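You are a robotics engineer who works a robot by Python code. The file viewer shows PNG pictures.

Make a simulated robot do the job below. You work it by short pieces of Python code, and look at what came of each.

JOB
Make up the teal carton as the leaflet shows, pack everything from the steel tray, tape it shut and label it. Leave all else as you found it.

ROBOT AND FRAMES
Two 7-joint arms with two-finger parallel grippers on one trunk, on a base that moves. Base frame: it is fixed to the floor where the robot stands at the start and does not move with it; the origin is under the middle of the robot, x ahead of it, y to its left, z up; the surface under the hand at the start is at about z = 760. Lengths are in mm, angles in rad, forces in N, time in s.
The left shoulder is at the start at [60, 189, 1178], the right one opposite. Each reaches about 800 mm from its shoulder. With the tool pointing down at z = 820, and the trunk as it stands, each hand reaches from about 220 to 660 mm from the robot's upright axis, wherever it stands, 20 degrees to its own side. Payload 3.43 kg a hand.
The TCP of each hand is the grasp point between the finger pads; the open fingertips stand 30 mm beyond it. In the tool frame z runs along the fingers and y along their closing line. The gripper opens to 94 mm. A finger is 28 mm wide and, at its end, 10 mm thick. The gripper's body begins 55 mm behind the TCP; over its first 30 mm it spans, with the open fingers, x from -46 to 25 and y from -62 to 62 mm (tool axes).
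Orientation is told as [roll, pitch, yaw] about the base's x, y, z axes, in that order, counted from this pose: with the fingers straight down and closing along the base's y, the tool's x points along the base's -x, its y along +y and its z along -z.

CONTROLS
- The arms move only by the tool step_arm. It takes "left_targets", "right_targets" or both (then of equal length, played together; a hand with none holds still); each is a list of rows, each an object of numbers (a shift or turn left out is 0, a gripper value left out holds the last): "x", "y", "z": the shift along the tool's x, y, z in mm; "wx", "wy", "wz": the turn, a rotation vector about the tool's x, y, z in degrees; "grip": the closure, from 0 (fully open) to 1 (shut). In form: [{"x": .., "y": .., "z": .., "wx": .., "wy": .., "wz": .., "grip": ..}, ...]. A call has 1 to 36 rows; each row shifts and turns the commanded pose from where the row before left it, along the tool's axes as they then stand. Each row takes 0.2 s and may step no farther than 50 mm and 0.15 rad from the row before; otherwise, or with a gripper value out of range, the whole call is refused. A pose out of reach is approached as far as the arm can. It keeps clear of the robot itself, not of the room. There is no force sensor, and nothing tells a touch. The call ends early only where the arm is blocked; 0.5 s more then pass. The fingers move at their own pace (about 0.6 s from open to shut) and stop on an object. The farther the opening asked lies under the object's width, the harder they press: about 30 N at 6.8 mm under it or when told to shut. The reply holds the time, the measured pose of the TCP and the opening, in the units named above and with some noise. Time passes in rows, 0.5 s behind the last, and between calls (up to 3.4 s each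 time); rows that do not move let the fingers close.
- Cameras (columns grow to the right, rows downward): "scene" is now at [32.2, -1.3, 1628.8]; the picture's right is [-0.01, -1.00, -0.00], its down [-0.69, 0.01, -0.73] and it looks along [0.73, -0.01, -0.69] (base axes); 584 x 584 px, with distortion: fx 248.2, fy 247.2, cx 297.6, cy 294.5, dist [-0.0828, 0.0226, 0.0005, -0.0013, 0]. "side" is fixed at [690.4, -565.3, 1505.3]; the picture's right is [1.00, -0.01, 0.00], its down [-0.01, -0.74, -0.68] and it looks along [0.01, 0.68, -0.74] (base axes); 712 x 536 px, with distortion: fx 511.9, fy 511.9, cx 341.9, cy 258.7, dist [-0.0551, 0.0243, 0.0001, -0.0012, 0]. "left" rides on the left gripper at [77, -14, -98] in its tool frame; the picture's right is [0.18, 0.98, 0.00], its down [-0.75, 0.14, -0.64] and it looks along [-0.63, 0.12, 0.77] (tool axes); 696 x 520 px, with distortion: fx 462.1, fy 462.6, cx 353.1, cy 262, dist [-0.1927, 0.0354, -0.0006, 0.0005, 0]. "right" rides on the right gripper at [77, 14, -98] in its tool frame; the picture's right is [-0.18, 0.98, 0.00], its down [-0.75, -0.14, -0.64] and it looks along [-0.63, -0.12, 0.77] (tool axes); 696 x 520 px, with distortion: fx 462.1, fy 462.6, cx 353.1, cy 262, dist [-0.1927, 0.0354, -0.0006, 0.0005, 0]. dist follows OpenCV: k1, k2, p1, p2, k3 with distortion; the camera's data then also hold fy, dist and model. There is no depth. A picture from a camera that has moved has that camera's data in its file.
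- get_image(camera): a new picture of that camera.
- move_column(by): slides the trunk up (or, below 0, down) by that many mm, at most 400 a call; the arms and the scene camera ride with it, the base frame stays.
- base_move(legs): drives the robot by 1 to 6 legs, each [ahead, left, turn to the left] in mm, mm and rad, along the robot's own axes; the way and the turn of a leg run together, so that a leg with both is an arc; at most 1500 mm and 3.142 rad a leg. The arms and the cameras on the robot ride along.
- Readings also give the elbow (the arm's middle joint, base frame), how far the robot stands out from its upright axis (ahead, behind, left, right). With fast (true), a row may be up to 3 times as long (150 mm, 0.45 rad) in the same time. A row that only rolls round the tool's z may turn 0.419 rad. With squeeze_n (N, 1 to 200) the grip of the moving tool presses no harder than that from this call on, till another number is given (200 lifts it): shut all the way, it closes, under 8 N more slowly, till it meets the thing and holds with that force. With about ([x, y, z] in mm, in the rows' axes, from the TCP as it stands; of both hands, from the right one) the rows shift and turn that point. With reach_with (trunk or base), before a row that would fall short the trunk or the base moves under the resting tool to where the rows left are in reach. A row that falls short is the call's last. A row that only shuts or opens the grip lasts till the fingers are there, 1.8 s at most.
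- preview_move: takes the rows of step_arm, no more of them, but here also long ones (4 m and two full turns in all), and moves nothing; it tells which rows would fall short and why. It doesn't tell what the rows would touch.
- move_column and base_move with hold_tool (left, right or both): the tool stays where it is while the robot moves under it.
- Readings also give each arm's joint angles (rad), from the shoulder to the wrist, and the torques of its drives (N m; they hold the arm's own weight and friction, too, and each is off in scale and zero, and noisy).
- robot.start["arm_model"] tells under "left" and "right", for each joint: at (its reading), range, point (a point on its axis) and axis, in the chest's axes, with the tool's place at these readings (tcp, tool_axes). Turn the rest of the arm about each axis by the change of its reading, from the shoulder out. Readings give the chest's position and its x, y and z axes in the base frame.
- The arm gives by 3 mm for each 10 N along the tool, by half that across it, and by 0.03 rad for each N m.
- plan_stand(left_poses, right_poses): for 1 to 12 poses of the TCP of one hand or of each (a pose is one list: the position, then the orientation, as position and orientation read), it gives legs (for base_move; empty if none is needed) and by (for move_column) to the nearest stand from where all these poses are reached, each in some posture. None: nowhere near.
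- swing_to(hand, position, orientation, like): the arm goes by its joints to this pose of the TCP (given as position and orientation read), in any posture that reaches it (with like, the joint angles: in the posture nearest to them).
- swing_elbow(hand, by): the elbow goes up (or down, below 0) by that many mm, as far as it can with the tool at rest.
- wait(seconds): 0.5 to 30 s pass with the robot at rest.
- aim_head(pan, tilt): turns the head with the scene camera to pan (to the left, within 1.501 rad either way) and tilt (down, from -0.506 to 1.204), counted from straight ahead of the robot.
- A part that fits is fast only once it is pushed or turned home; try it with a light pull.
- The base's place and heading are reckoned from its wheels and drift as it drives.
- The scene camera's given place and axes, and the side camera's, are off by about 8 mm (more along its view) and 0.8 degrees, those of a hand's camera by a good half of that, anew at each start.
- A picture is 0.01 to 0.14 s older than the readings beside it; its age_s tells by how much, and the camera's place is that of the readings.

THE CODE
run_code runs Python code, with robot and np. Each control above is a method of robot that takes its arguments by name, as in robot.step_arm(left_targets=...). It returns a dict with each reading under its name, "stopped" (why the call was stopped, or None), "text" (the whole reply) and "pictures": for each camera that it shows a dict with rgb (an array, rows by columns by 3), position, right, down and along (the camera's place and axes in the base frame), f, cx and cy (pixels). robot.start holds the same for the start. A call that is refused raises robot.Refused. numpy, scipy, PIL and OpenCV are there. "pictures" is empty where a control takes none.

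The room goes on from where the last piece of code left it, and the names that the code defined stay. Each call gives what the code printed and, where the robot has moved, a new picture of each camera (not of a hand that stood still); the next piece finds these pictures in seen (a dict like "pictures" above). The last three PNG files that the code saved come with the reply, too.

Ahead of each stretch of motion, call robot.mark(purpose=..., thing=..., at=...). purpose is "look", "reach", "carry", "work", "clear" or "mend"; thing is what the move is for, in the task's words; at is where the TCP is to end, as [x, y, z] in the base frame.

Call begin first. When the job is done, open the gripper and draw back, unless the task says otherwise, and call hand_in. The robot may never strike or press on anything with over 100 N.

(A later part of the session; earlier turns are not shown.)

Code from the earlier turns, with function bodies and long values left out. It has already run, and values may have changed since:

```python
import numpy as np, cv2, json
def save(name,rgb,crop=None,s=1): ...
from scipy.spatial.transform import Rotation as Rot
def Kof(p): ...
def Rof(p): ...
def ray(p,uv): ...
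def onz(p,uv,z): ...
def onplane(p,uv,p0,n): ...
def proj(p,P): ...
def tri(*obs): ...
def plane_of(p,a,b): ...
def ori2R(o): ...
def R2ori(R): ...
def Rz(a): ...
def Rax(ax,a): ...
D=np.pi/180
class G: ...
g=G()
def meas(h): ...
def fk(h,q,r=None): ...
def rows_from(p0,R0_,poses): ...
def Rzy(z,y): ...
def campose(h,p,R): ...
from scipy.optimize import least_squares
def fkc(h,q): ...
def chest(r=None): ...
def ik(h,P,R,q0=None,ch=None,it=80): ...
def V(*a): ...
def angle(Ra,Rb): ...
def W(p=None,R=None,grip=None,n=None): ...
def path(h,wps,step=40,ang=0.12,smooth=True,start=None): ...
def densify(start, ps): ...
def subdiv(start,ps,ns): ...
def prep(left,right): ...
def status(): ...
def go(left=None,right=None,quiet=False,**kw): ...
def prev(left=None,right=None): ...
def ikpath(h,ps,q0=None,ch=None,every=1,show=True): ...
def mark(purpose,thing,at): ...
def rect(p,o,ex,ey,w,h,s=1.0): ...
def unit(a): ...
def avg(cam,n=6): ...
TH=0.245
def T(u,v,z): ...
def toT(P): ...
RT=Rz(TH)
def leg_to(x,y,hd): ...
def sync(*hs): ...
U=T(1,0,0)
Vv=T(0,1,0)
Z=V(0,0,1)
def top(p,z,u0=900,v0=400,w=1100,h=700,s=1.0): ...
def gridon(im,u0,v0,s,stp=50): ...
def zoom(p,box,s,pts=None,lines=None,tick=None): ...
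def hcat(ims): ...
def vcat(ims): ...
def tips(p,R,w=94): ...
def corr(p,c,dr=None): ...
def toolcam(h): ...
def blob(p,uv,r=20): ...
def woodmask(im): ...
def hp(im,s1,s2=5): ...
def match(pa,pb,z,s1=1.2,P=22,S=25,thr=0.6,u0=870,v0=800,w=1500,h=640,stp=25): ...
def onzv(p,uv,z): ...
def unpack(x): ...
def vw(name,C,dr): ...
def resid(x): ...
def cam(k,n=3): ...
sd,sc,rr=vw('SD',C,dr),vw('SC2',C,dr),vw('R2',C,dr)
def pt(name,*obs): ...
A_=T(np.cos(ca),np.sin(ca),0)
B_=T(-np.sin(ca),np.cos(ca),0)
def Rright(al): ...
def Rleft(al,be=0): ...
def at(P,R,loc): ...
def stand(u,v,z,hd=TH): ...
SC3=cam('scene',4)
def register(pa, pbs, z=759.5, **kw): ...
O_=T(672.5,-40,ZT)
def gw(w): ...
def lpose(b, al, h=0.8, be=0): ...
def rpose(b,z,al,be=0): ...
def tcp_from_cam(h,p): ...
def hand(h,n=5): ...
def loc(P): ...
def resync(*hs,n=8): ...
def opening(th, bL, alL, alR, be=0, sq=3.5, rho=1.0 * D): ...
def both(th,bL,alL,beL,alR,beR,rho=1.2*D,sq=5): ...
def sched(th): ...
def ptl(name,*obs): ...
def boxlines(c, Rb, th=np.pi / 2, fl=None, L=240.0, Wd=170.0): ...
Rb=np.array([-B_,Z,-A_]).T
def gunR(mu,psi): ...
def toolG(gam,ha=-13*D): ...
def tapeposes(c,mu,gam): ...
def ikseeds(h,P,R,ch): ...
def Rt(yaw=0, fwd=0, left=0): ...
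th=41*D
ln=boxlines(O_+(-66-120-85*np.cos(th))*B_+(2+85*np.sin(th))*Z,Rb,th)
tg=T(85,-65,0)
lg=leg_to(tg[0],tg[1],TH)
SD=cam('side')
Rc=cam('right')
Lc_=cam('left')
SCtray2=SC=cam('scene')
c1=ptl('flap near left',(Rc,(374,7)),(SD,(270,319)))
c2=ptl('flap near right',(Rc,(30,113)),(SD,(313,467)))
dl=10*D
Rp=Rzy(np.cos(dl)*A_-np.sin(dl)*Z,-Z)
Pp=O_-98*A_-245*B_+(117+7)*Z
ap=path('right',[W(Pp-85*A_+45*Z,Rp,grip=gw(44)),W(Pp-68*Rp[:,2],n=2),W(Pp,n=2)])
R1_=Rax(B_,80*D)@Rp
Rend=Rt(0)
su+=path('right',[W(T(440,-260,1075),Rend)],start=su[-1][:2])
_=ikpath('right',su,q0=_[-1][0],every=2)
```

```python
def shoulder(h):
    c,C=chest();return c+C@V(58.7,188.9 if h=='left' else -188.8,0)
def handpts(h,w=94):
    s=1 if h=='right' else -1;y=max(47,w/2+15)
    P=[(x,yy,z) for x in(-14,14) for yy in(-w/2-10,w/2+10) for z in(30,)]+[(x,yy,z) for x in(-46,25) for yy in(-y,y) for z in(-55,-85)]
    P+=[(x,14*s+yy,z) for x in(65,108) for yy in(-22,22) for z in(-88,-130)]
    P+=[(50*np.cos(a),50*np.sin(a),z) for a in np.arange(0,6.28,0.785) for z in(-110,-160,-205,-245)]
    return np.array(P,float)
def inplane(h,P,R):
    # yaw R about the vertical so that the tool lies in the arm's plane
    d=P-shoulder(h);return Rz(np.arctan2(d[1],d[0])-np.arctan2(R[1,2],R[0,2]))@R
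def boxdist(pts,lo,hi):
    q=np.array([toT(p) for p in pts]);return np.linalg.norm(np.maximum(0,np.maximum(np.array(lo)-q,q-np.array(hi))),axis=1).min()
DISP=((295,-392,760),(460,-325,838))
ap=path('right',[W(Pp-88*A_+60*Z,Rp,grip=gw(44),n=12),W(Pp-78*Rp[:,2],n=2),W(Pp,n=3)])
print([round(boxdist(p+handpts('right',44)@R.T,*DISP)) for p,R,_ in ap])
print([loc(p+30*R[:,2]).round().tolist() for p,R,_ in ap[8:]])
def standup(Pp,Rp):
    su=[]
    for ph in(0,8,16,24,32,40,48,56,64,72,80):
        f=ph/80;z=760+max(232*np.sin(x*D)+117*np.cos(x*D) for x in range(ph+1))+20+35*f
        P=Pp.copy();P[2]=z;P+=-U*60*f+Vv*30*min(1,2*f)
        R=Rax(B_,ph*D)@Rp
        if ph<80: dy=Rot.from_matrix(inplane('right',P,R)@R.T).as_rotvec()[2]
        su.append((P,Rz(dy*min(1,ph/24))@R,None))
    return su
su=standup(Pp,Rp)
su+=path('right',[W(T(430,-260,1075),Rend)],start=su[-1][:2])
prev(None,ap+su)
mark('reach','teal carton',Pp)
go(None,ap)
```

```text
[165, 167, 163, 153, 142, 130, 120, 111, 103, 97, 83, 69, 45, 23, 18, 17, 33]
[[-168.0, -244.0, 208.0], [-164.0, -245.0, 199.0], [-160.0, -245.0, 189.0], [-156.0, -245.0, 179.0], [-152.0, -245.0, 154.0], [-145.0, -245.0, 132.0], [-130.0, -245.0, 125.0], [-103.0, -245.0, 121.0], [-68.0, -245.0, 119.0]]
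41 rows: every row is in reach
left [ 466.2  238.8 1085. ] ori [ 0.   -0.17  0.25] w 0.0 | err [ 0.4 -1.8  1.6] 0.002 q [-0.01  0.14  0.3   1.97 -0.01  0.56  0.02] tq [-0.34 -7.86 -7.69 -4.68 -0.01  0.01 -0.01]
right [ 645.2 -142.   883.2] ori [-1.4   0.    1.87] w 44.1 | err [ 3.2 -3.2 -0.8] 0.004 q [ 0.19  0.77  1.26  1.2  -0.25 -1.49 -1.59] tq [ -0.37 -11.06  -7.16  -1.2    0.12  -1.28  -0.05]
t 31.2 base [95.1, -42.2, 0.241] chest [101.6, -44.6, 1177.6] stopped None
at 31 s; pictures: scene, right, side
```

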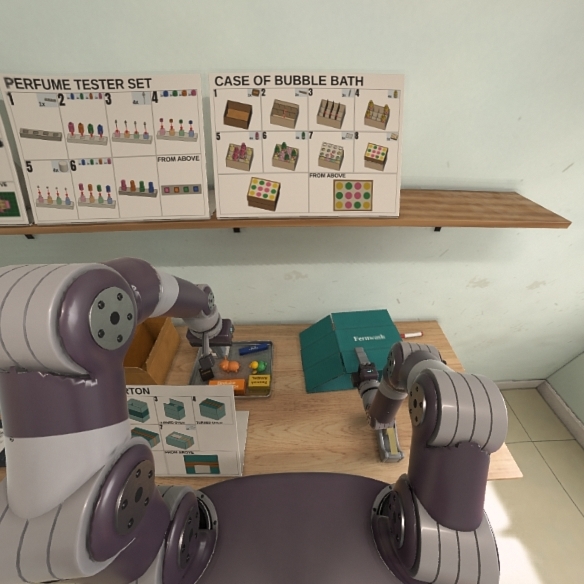

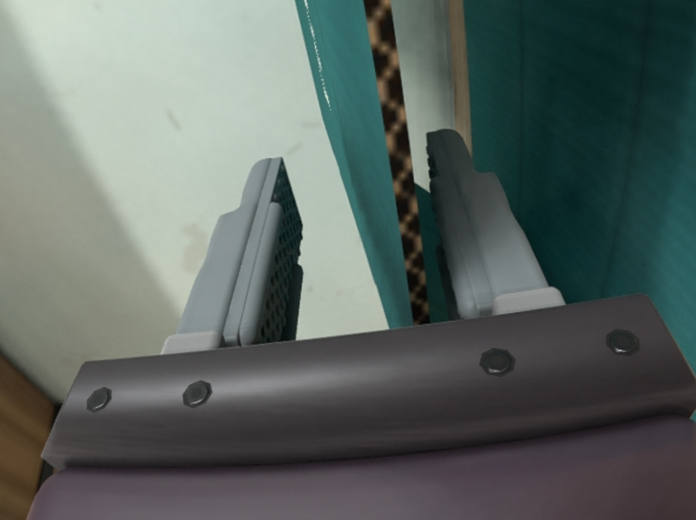

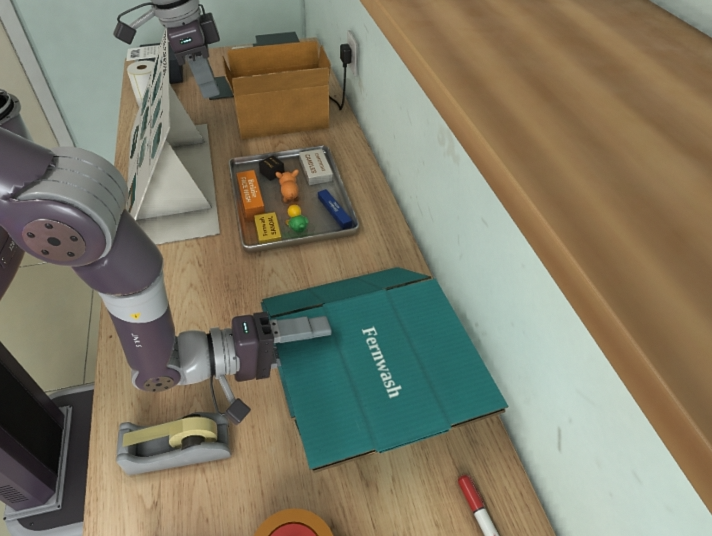

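```python
mark('carry','teal carton',su[-1][0])
go(None,[(Pp,Rp,1.0)]+su[:6])
```

```text
left [ 466.7  239.2 1084.7] ori [ 0.   -0.17  0.25] w 0.0 | err [ 0.9 -1.4  1.3] 0.002 q [-0.01  0.14  0.3   1.97 -0.01  0.56  0.02] tq [-0.12 -8.58 -7.72 -4.17 -0.02 -0.07 -0.04]
right [ 608.2 -119.4 1035.2] ori [-0.69 -0.    1.8 ] w 7.3 | err [ 2.5 -2.4 -1.1] 0.006 q [ 0.02 -0.01  0.82  1.89 -0.02 -0.25 -1.55] tq [-0.14 -7.68 -9.9  -4.2   0.04 -1.06 -0.04]
t 33.3 base [95.0, -42.2, 0.241] chest [101.4, -44.4, 1177.5] stopped None
at 33 s; pictures: scene, right, side
```

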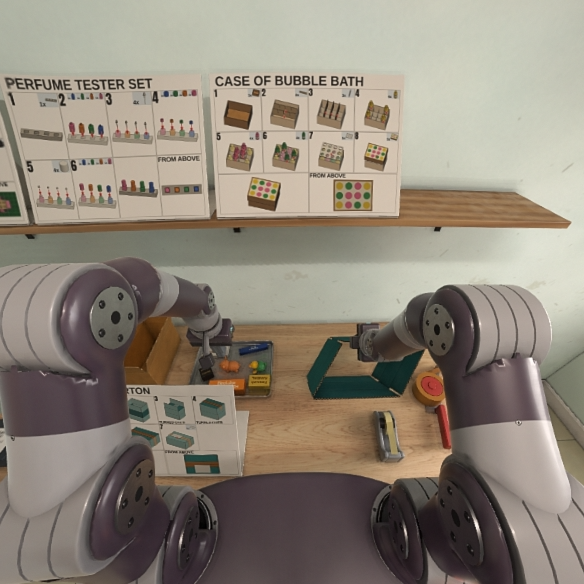

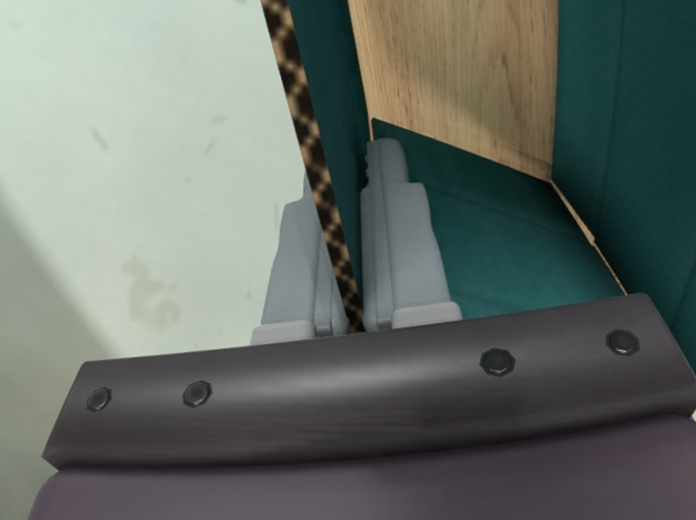

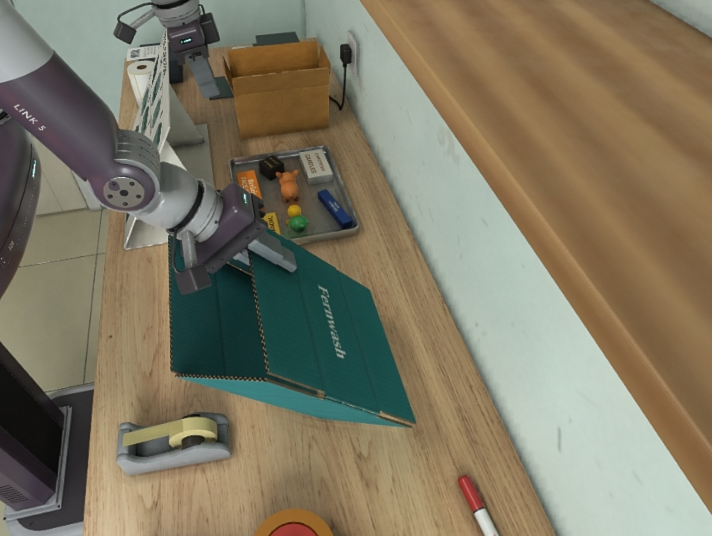

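```python
hi=path('right',[W(T(420,-260,1070),Rend),W(T(415,-260,1030),n=2)],start=su[10][:2])
mark('carry','teal carton',hi[-1][0])
go(None,su[6:11]+hi)
SC=cam('scene');SD=cam('side')
save('a.png',hcat([zoom(SC,(260,330,400,490),6),zoom(SD,(40,150,330,430),3.4)]))
```

```text
left [ 466.3  239.3 1084.2] ori [ 0.   -0.17  0.25] w 0.0 | err [ 0.5 -1.3  0.8] 0.002 q [-0.01  0.14  0.3   1.97 -0.01  0.56  0.02] tq [-0.07 -8.76 -7.39 -4.12 -0.04 -0.05 -0.01]
right [ 470.  -155.  1031.9] ori [-0.01  0.01  0.27] w 10.6 | err [ 4.3 -3.4  1.9] 0.025 q [ 0.02 -0.06  0.62  2.04 -0.01  0.54 -0.04] tq [ 0.33 -5.3  -6.03 -0.41  1.3   0.83  0.61]
t 37.8 base [95.1, -42.2, 0.241] chest [101.8, -44.5, 1177.6] stopped None
at 38 s; pictures: scene, right, side, a.png
```

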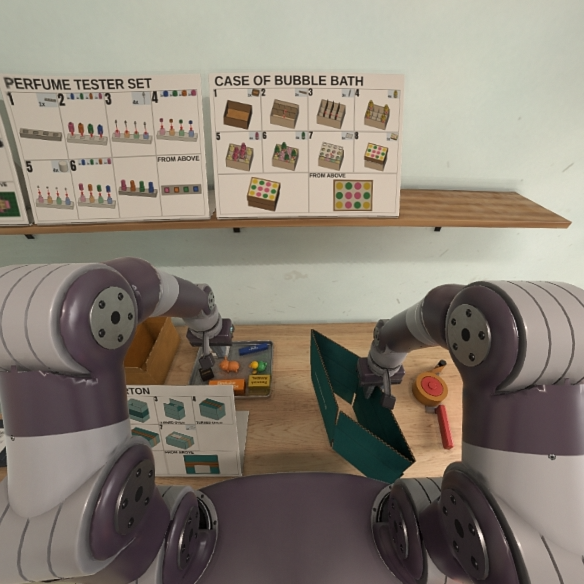

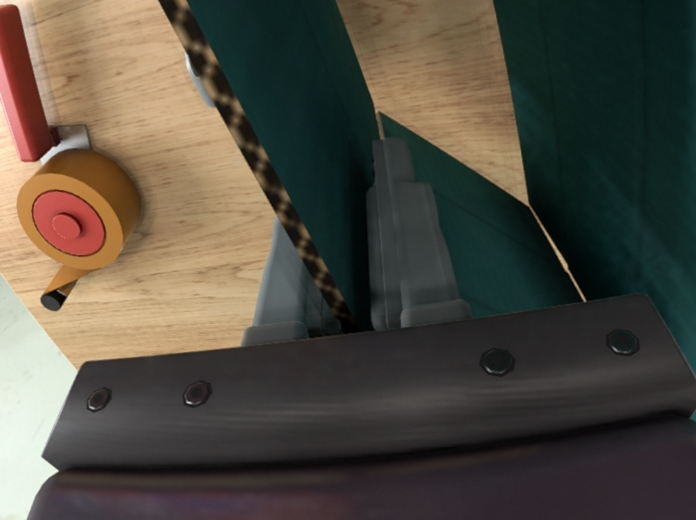

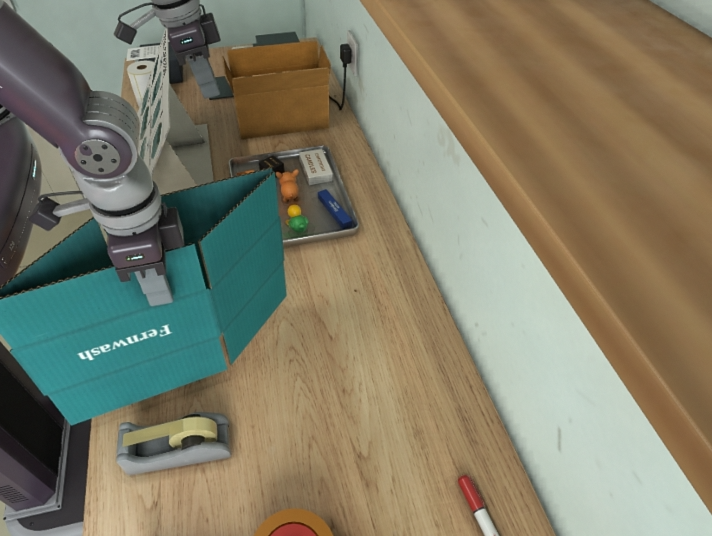

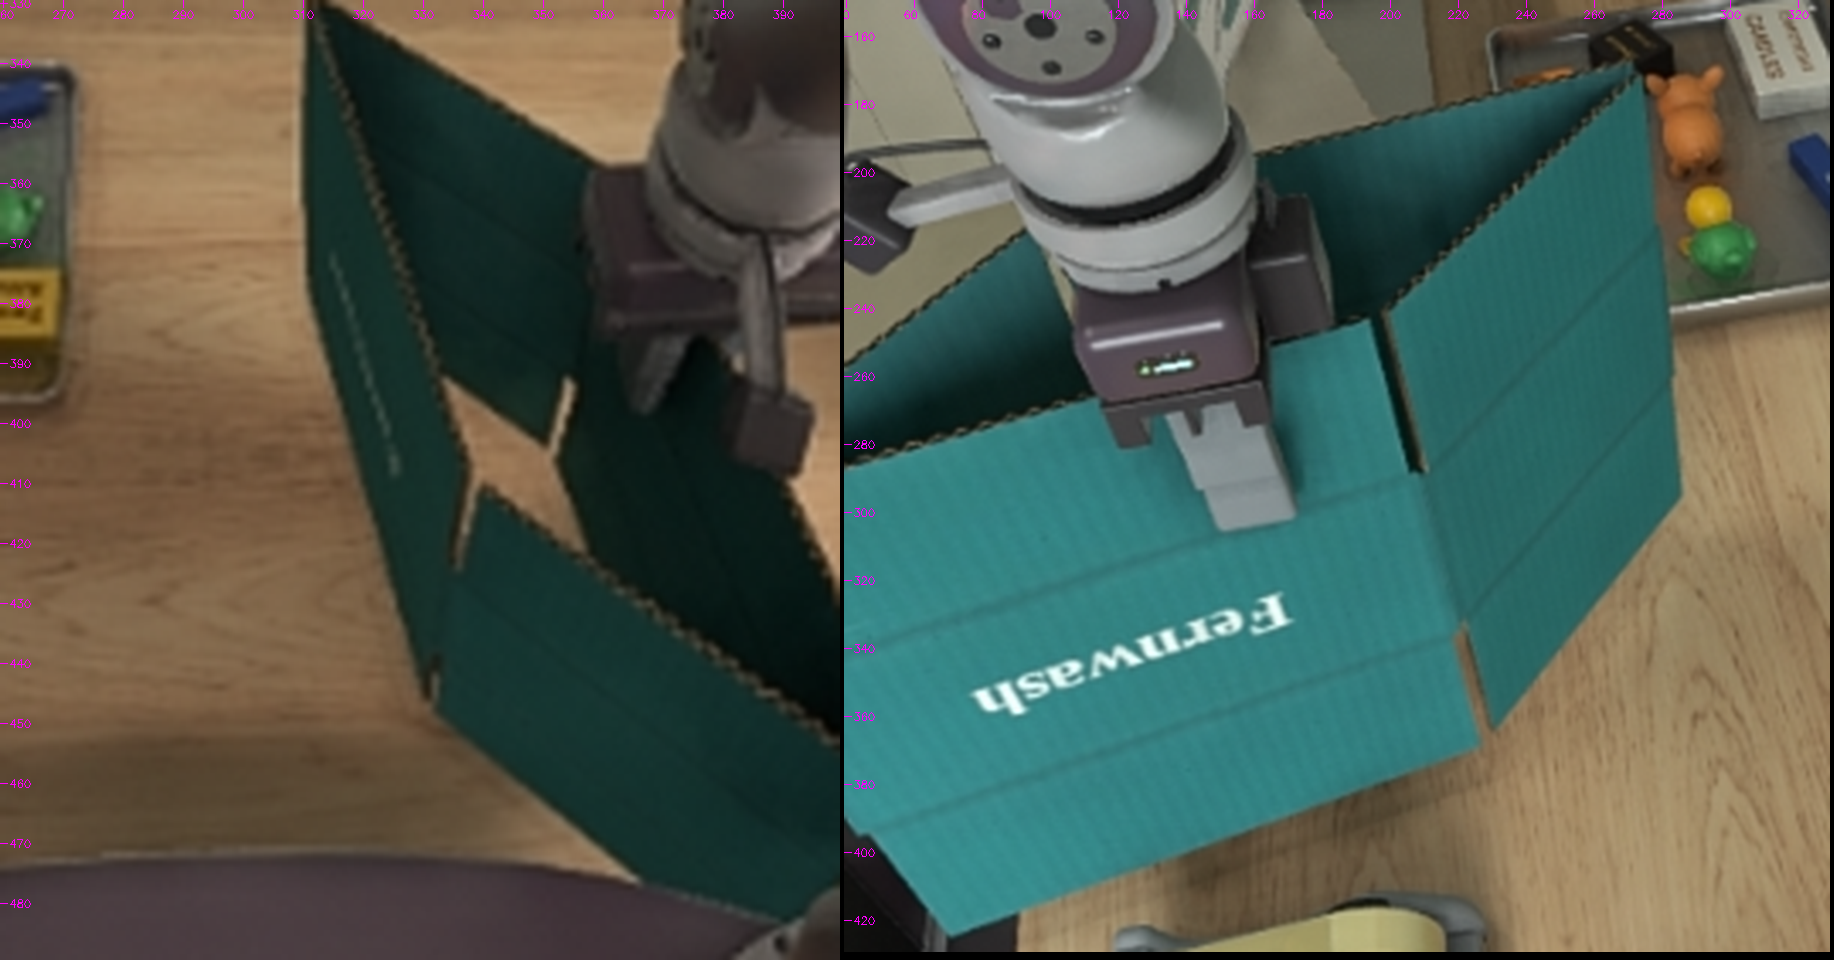

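```python
mv=path('right',[W(T(550,-260,1030),n=5)])
mark('mend','teal carton',mv[-1][0])
go(None,mv)
SC=cam('scene');SD=cam('side');Rc=cam('right')
save('a.png',hcat([zoom(SC,(280,290,420,460),6),zoom(SD,(90,130,400,400),3.4)]))
```

```text
left [ 466.1  239.3 1084.3] ori [ 0.   -0.17  0.25] w 0.0 | err [ 0.3 -1.3  0.9] 0.002 q [-0.01  0.14  0.3   1.97 -0.01  0.56  0.02] tq [-0.44 -8.72 -7.36 -4.18 -0.01 -0.04  0.  ]
right [ 600.  -119.6 1028.9] ori [0.   0.   0.25] w 7.0 | err [ 3.4 -0.8 -1.1] 0.004 q [ 0.01  0.35  0.49  1.56  0.01  0.75 -0.02] tq [  0.15 -11.35 -10.44  -4.13   0.13  -0.19  -0.05]
t 39.9 base [95.1, -42.2, 0.241] chest [102.1, -44.4, 1177.5] stopped None
at 40 s; pictures: scene, right, side, a.png
```

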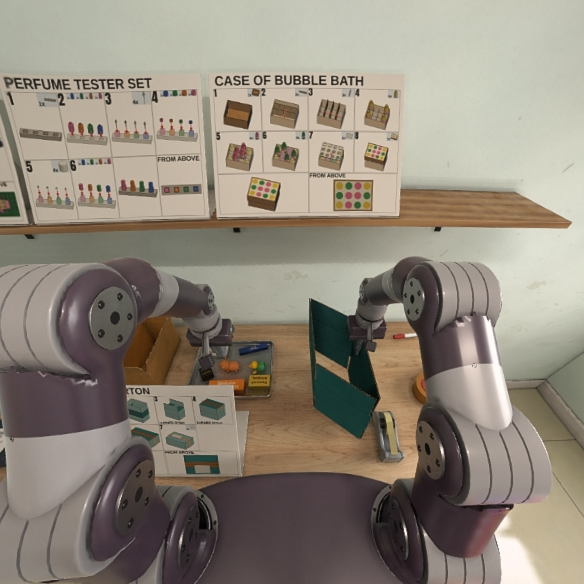

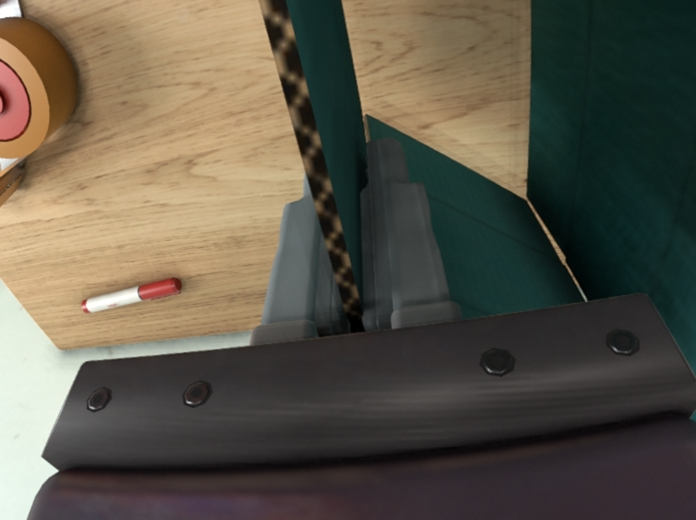

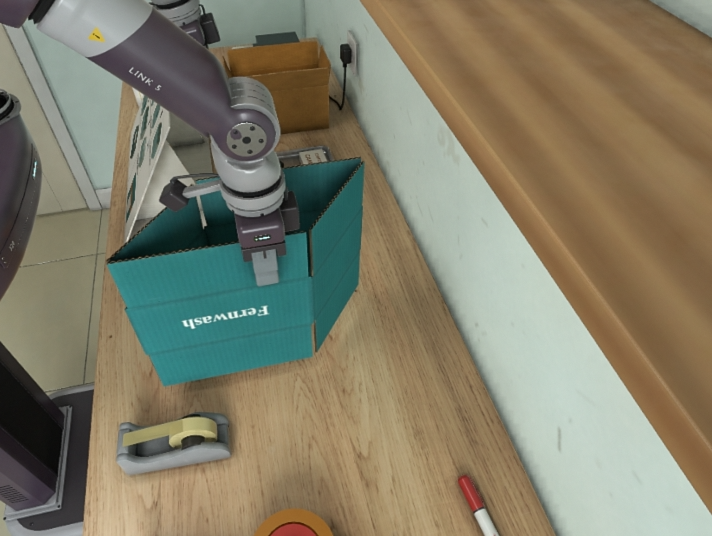

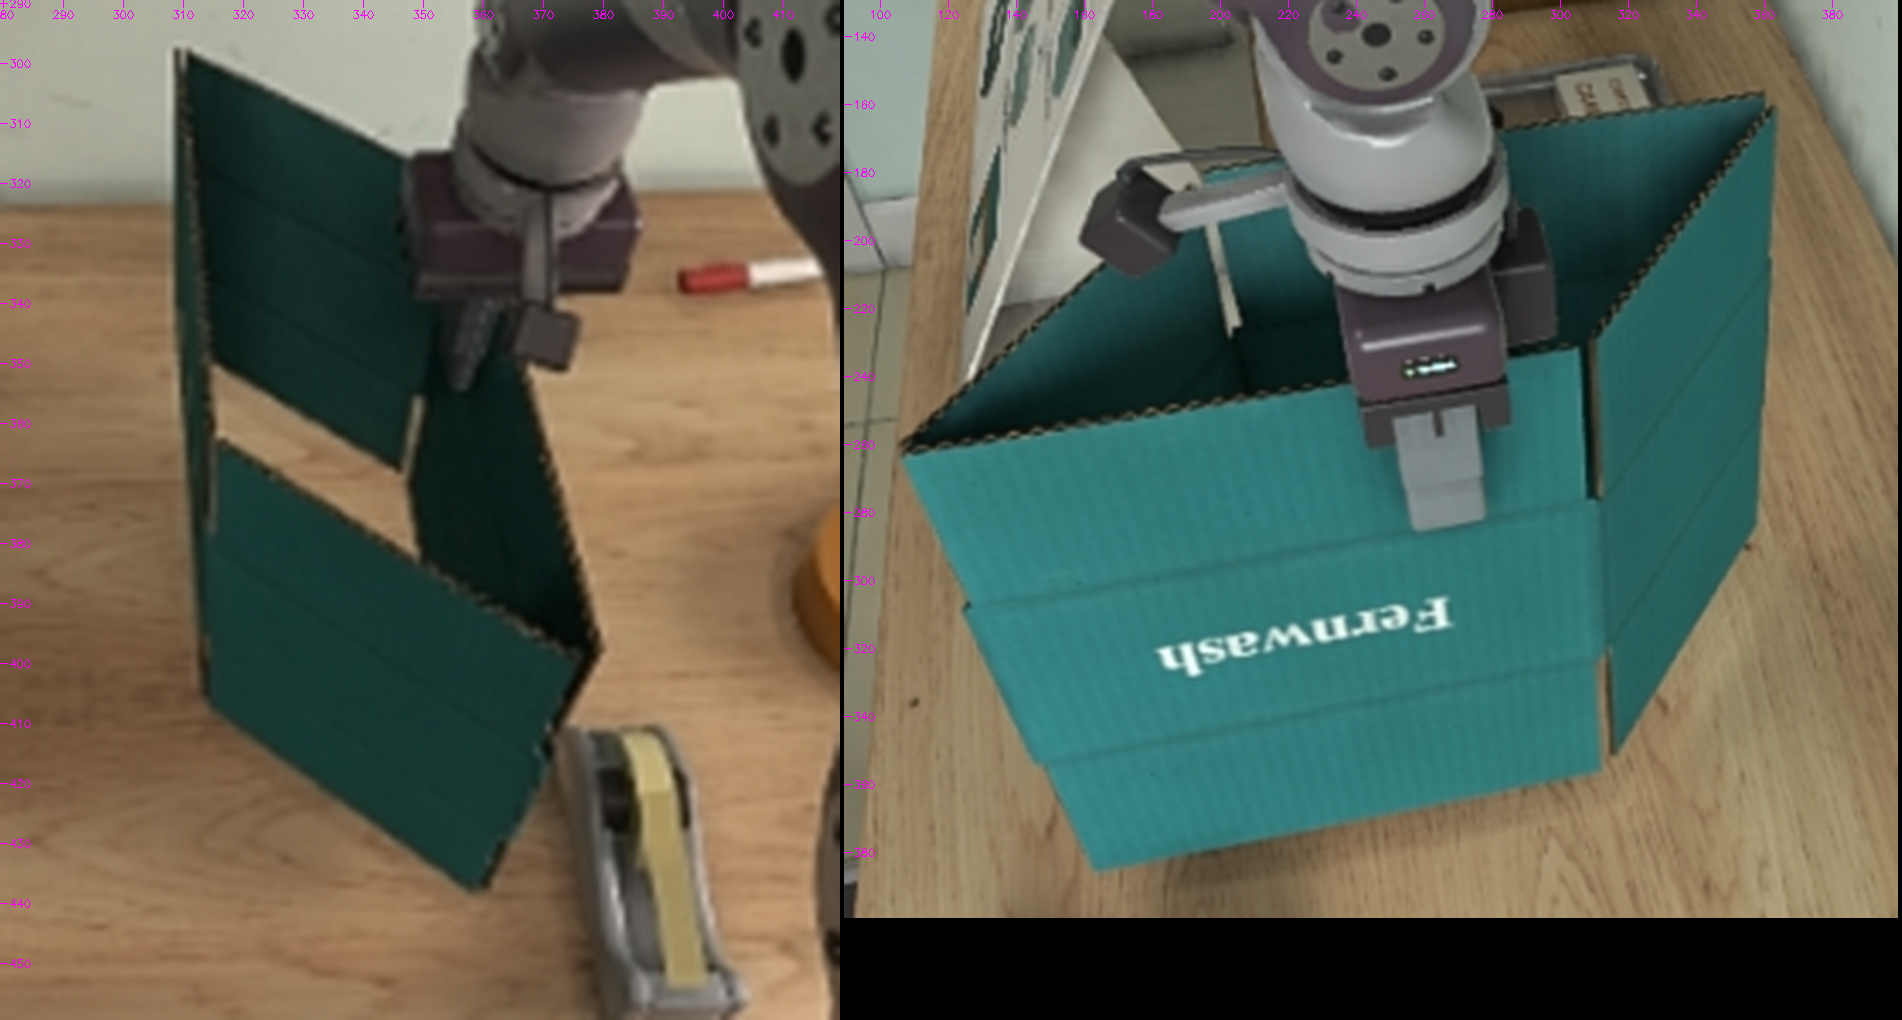

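```python
def bparams(x): return T(x[0],x[1],x[2]),RT@Rot.from_euler('xyz',[x[3]*D,x[4]*D,x[5]*D]).as_matrix(),x[6]*D,np.array(x[7:15])*D
def blines(x): return boxlines(*bparams(x))
def fitbox(obs,x0,sig=None):
    x0=np.array(x0,float);sig=np.array(sig if sig is not None else [100]*3+[30]*4+[3]*8,float)
    def f(x):
        ln=blines(x);r=list((x-x0)/sig)
        for p,i,j,uv in obs: r+=list((proj(p,ln[i][j])[0]-uv)/(2.5 if p['f']>400 and p['f']<500 else 0.9))
        return np.array(r)
    s=least_squares(f,x0,loss='soft_l1');print('fit',s.x.round(1),'res',np.abs(s.fun[15:]).reshape(-1,2).max(1).round(1));return s.x
obs=[(SD,1,1,(106.5,262.5)),(SD,1,2,(306,231)),(SD,0,3,(124.5,308)),(SD,0,2,(311.5,276)),(SD,0,0,(146,354)),(SD,0,1,(313,322)),(SD,2,1,(163,385.5)),(SD,2,2,(312,356)),(SD,4,1,(310.5,229)),(SD,4,2,(363,160.5)),(SD,5,1,(316,351)),(SD,5,2,(358,283)),(SD,7,1,(360,157)),
(SC,7,1,(309.5,297.5)),(SC,7,2,(314.5,362)),(SC,1,1,(380,398)),(SC,2,1,(361,438)),(SC,11,1,(314,407))]
xb=fitbox(obs,[550,-200,930,0,0,0,42]+[0]*8,[100]*3+[30]*4+[10]+[3]*7)
ln=blines(xb)
for i in(1,2,7,8): print(i,[toT(q).round().tolist() for q in ln[i]])
print(toT(meas('right')[0]))
save('a.png',hcat([zoom(SC,(280,290,420,460),5,lines=ln),zoom(SD,(90,130,400,400),3,lines=ln)]))
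```

```text
fit [ 540.7 -196.8  930.8   -1.9    0.6    0.1   51.2   -2.2   -1.1   -0.8
    0.    -1.3   -1.2    0.    -0.4] res [0.5 0.2 0.6 1.2 0.5 0.3 0.1 0.8 0.5 0.5 1.5 1.  0.4 0.2 1.9 0.6 0.4 0.5]
1 [[371.0, -261.0, 986.0], [372.0, -262.0, 1071.0], [606.0, -262.0, 1068.0], [605.0, -261.0, 983.0]]
2 [[370.0, -265.0, 884.0], [369.0, -270.0, 799.0], [603.0, -269.0, 797.0], [604.0, -265.0, 881.0]]
7 [[711.0, -129.0, 978.0], [712.0, -125.0, 1063.0], [478.0, -125.0, 1065.0], [477.0, -129.0, 980.0]]
8 [[710.0, -132.0, 876.0], [709.0, -135.0, 791.0], [475.0, -135.0, 793.0], [476.0, -132.0, 878.0]]
[ 553.07 -261.56 1028.9 ]
at 40 s; pictures: a.png
```

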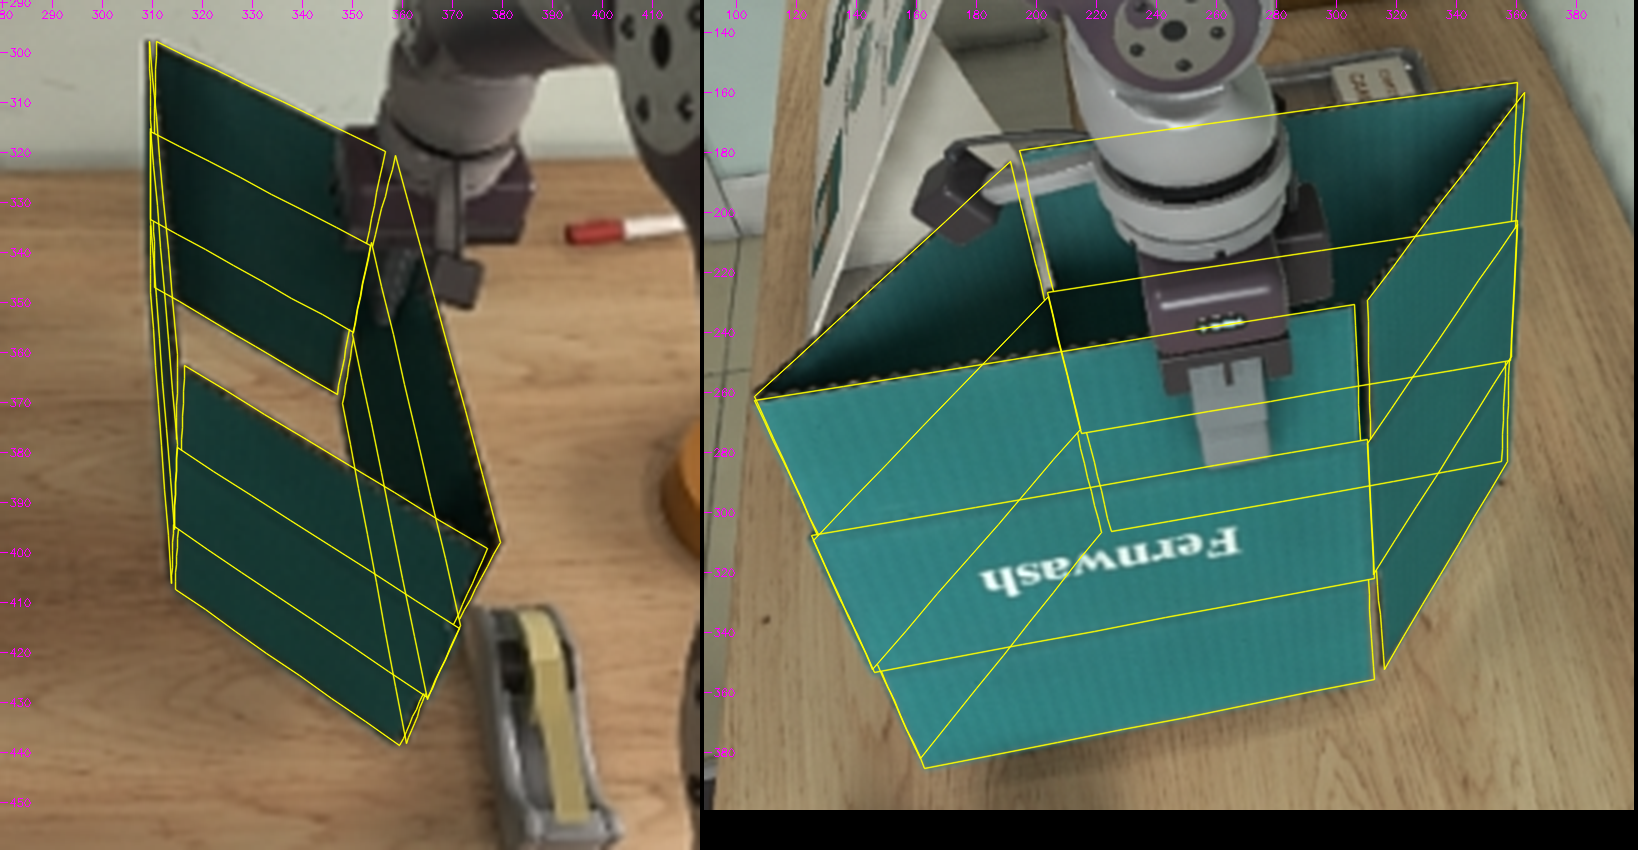

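```python
RLp=Rt(0,10*D)
PL=T(592,-127,997)
lp=path('left',[W(T(560,0,1105),Rt(0,16*D),grip=gw(40),n=4),W(T(582,-122,1085),Rt(0,14*D),n=4),W(T(586,-127,1045),RLp,n=2),W(PL,n=2)])
rp=path('right',[W(T(550,-260,1000),n=4)])
rp=rp
prev(lp,rp)
mark('reach','teal carton',PL)
go(lp,rp)
```

```text
12 rows: every row is in reach
left [605.2  22.3 996.8] ori [ 0.   -0.17  0.24] w 39.9 | err [ 0.1  1.9 -0.2] 0.005 q [-0.54  0.72  0.24  1.35 -0.15  0.68  0.65] tq [ -0.05 -14.51  -9.5   -4.48  -0.11   0.    -0.04]
right [ 597.4 -121.2  998.3] ori [0.   0.   0.25] w 7.0 | err [ 0.8 -2.4 -1.7] 0.004 q [ 0.01  0.39  0.52  1.56  0.01  0.67 -0.02] tq [  0.02 -11.79 -10.49  -4.15   0.15  -0.14  -0.02]
t 43.5 base [95.1, -42.2, 0.241] chest [103.0, -44.6, 1177.4] stopped None
at 44 s; pictures: scene, right, left, side
```

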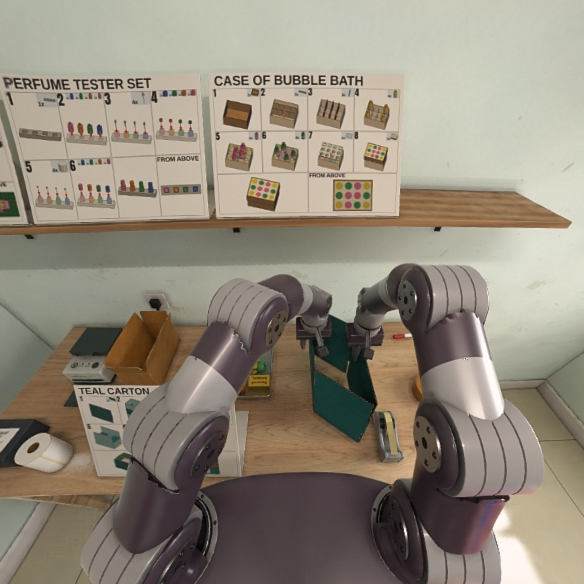

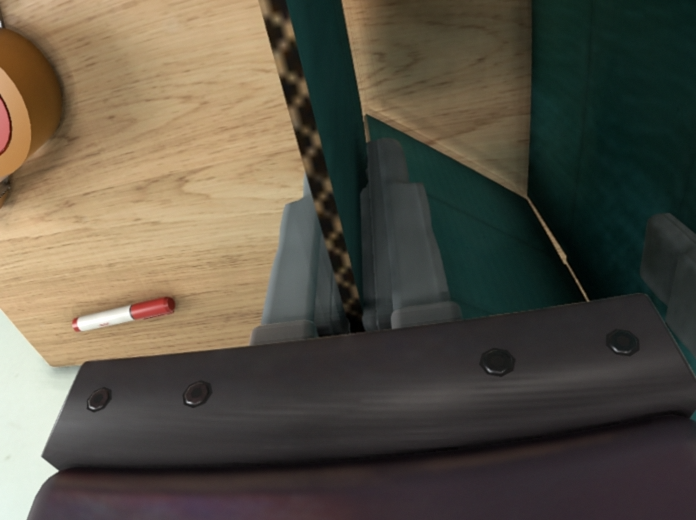

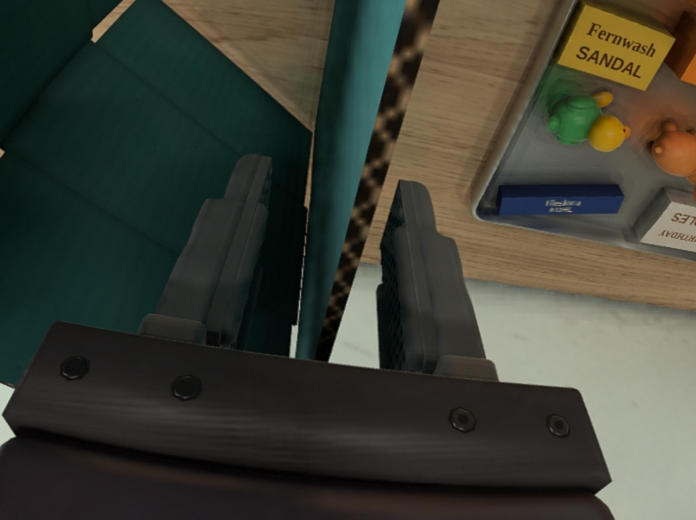

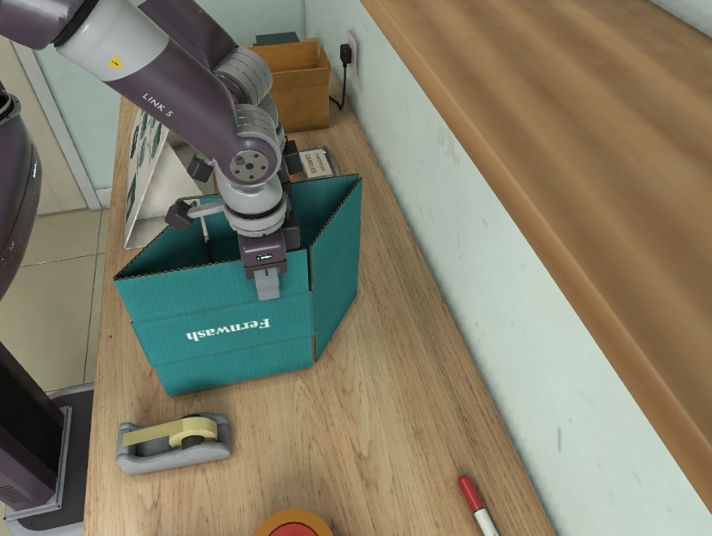

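```python
SCleft=cam('scene');Ltray3=cam('left')
th0=51.2*D
def shear(th,ur,dz=0):
    rp=T(ur,-260,1000+dz)
    lp=T(ur+42+170*(np.cos(th)-np.cos(th0)),-260+133+170*(np.sin(th)-np.sin(th0)),997+5+dz)
    return (lp,RLp,None),(rp,Rend,None)
seq=[(51.2,550),(60,553),(72,561),(84,572),(96,585),(108,597),(120,608),(131,617),(141,623),(149,626),(149,626),(141,620),(130,608),(118,592),(106,574),(96,558),(90,550)]
ps=[shear(t*D,u,2) for t,u in seq]+[shear(90*D,550,-5.5)]
lp=[(PL,RLp,1.0)]+[p[0] for p in ps];rp=[(g.cmd['right'][0],Rend,None)]+[p[1] for p in ps]
print([toT(p[0]).round().tolist() for p in lp[::3]])
prev(lp,rp)
mark('work','teal carton',lp[-1][0])
go(lp[:11],rp[:11])
```

```text
[[592.0, -127.0, 997.0], [549.0, -98.0, 1004.0], [480.0, -98.0, 1004.0], [426.0, -153.0, 1004.0], [423.0, -153.0, 1004.0], [463.0, -96.0, 1004.0], [485.0, -89.0, 996.0]]
19 rows: every row is in reach
left [ 450.7  -64.4 1005.2] ori [ 0.   -0.18  0.27] w 9.8 | err [5.7 1.6 1.2] 0.029 q [-0.89  0.37  0.43  1.74 -0.31  0.51  1.19] tq [ -5.01 -10.87  -6.67  -1.06   0.51   0.45  -0.81]
right [ 668.4 -106.3  998.5] ori [0.   0.01 0.27] w 10.1 | err [-2.  -5.9 -3.5] 0.027 q [ 0.01  0.65  0.38  1.25  0.    0.87 -0.04] tq [ -0.17 -15.6  -15.18  -9.07   1.16  -2.71   0.69]
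t 46.6 base [95.1, -42.2, 0.241] chest [102.3, -45.0, 1178.1] stopped None
at 47 s; pictures: scene, right, left, side
```

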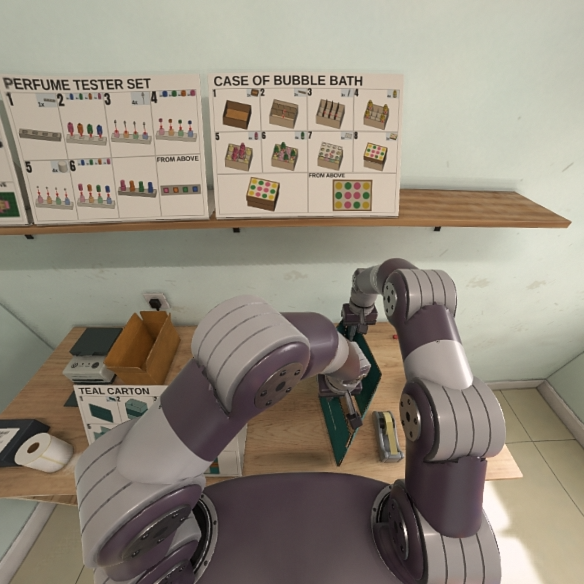

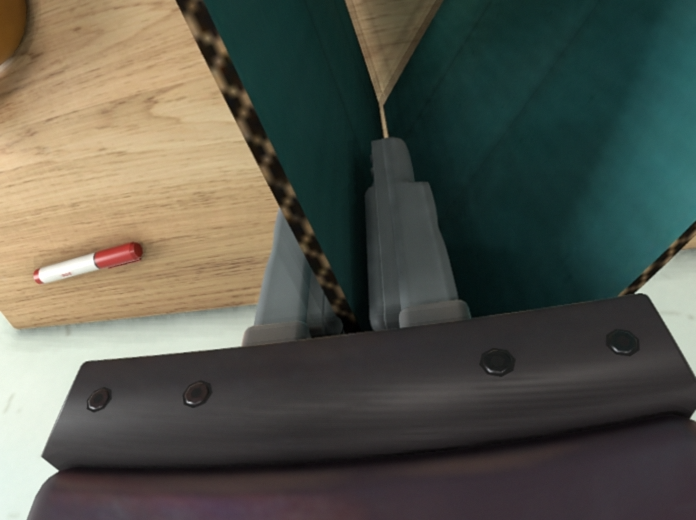

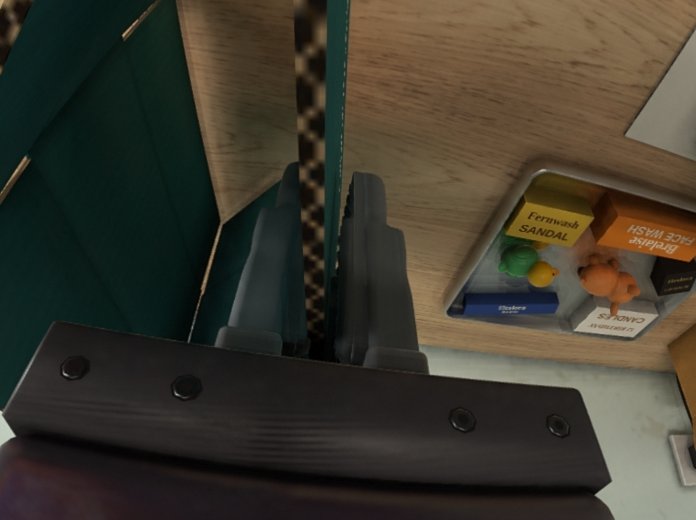

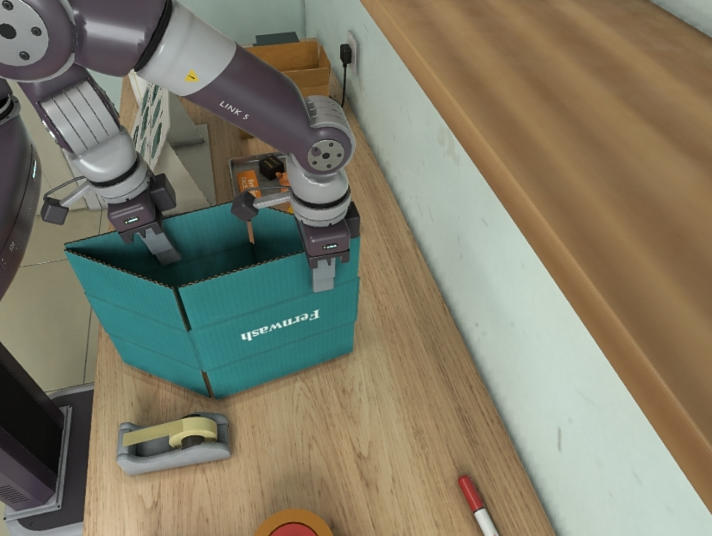

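```python
SC=cam('scene');SD=cam('side')
save('a.png',hcat([zoom(SC,(300,300,420,480),5),zoom(SD,(50,180,380,410),3.2)]))
obs=[(SD,1,1,(180,288)),(SD,2,1,(214,398)),(SD,2,2,(353,350)),(SD,10,1,(65.5,247.5)),(SD,10,2,(175,288.5)),(SD,11,2,(210,397)),(SD,7,2,(66,244)),(SD,0,3,(191,331)),(SD,0,0,(203,371)),(SD,0,2,(358,277)),(SD,0,1,(355.5,321)),(SC,10,1,(338,465.5)),(SC,1,1,(381,374))]
xb2=fitbox(obs,[490,-220,902,0,0,15,130]+[0]*8,[100]*3+[30]*4+[4]*8)
```

```text
fit [ 490.4 -221.7  902.4   -0.3    1.4    9.3  134.5   -2.1    0.    -1.1
   -0.2    0.5    0.     0.     0. ] res [ 0.7  0.4  2.4  0.9  0.5  0.8  0.1  1.8  0.4  0.7  0.7 35.1  0.5]
at 47 s; pictures: a.png
```

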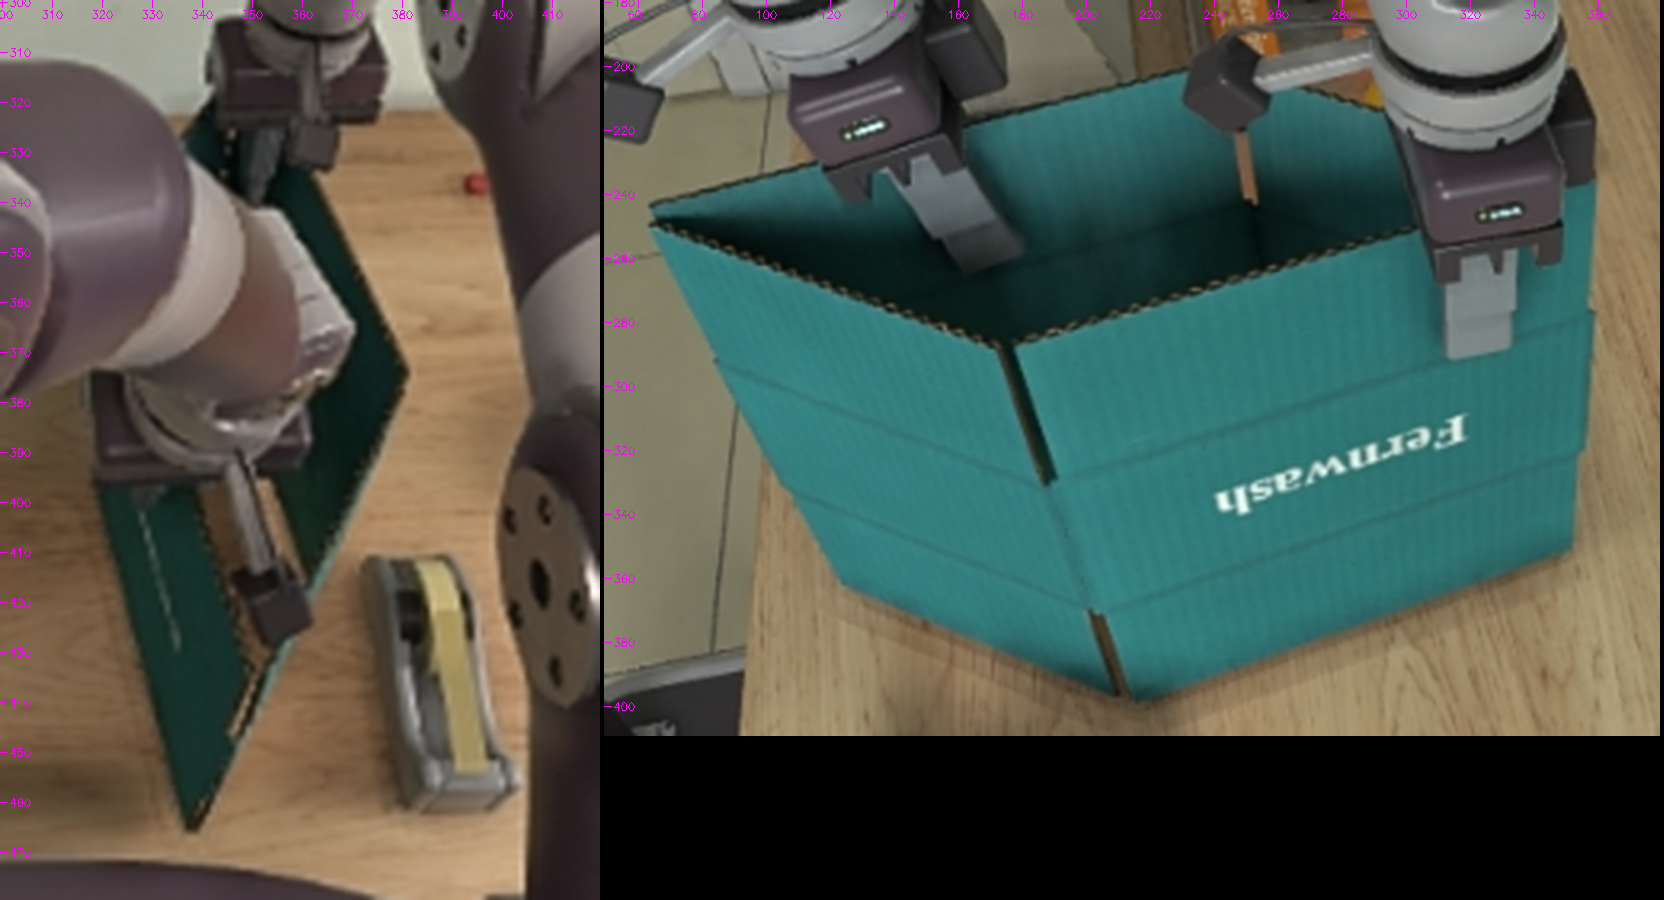

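```python
mark('work','teal carton',lp[-2][0])
go(lp[12:-1],rp[12:-1])
SC=cam('scene');SD=cam('side')
save('a.png',hcat([zoom(SC,(280,310,400,480),5),zoom(SD,(80,170,380,410),3.2)]))
```

```text
left [ 494.1   32.2 1004.7] ori [-0.   -0.17  0.24] w 6.8 | err [1.4 1.3 0.7] 0.009 q [-0.6   0.36  0.42  1.78 -0.22  0.45  0.79] tq [  0.14 -11.32  -8.32  -3.68  -0.17  -0.01   0.07]
right [ 598.9 -121.4 1000.4] ori [ 0.01 -0.01  0.24] w 7.1 | err [ 2.3 -2.6 -1.6] 0.012 q [ 0.02  0.38  0.53  1.56  0.01  0.66 -0.02] tq [  0.26 -11.57 -10.13  -3.73  -0.06   0.15   0.08]
t 48.3 base [95.1, -42.2, 0.241] chest [103.0, -45.0, 1179.7] stopped None
at 48 s; pictures: scene, right, left, side, a.png
```

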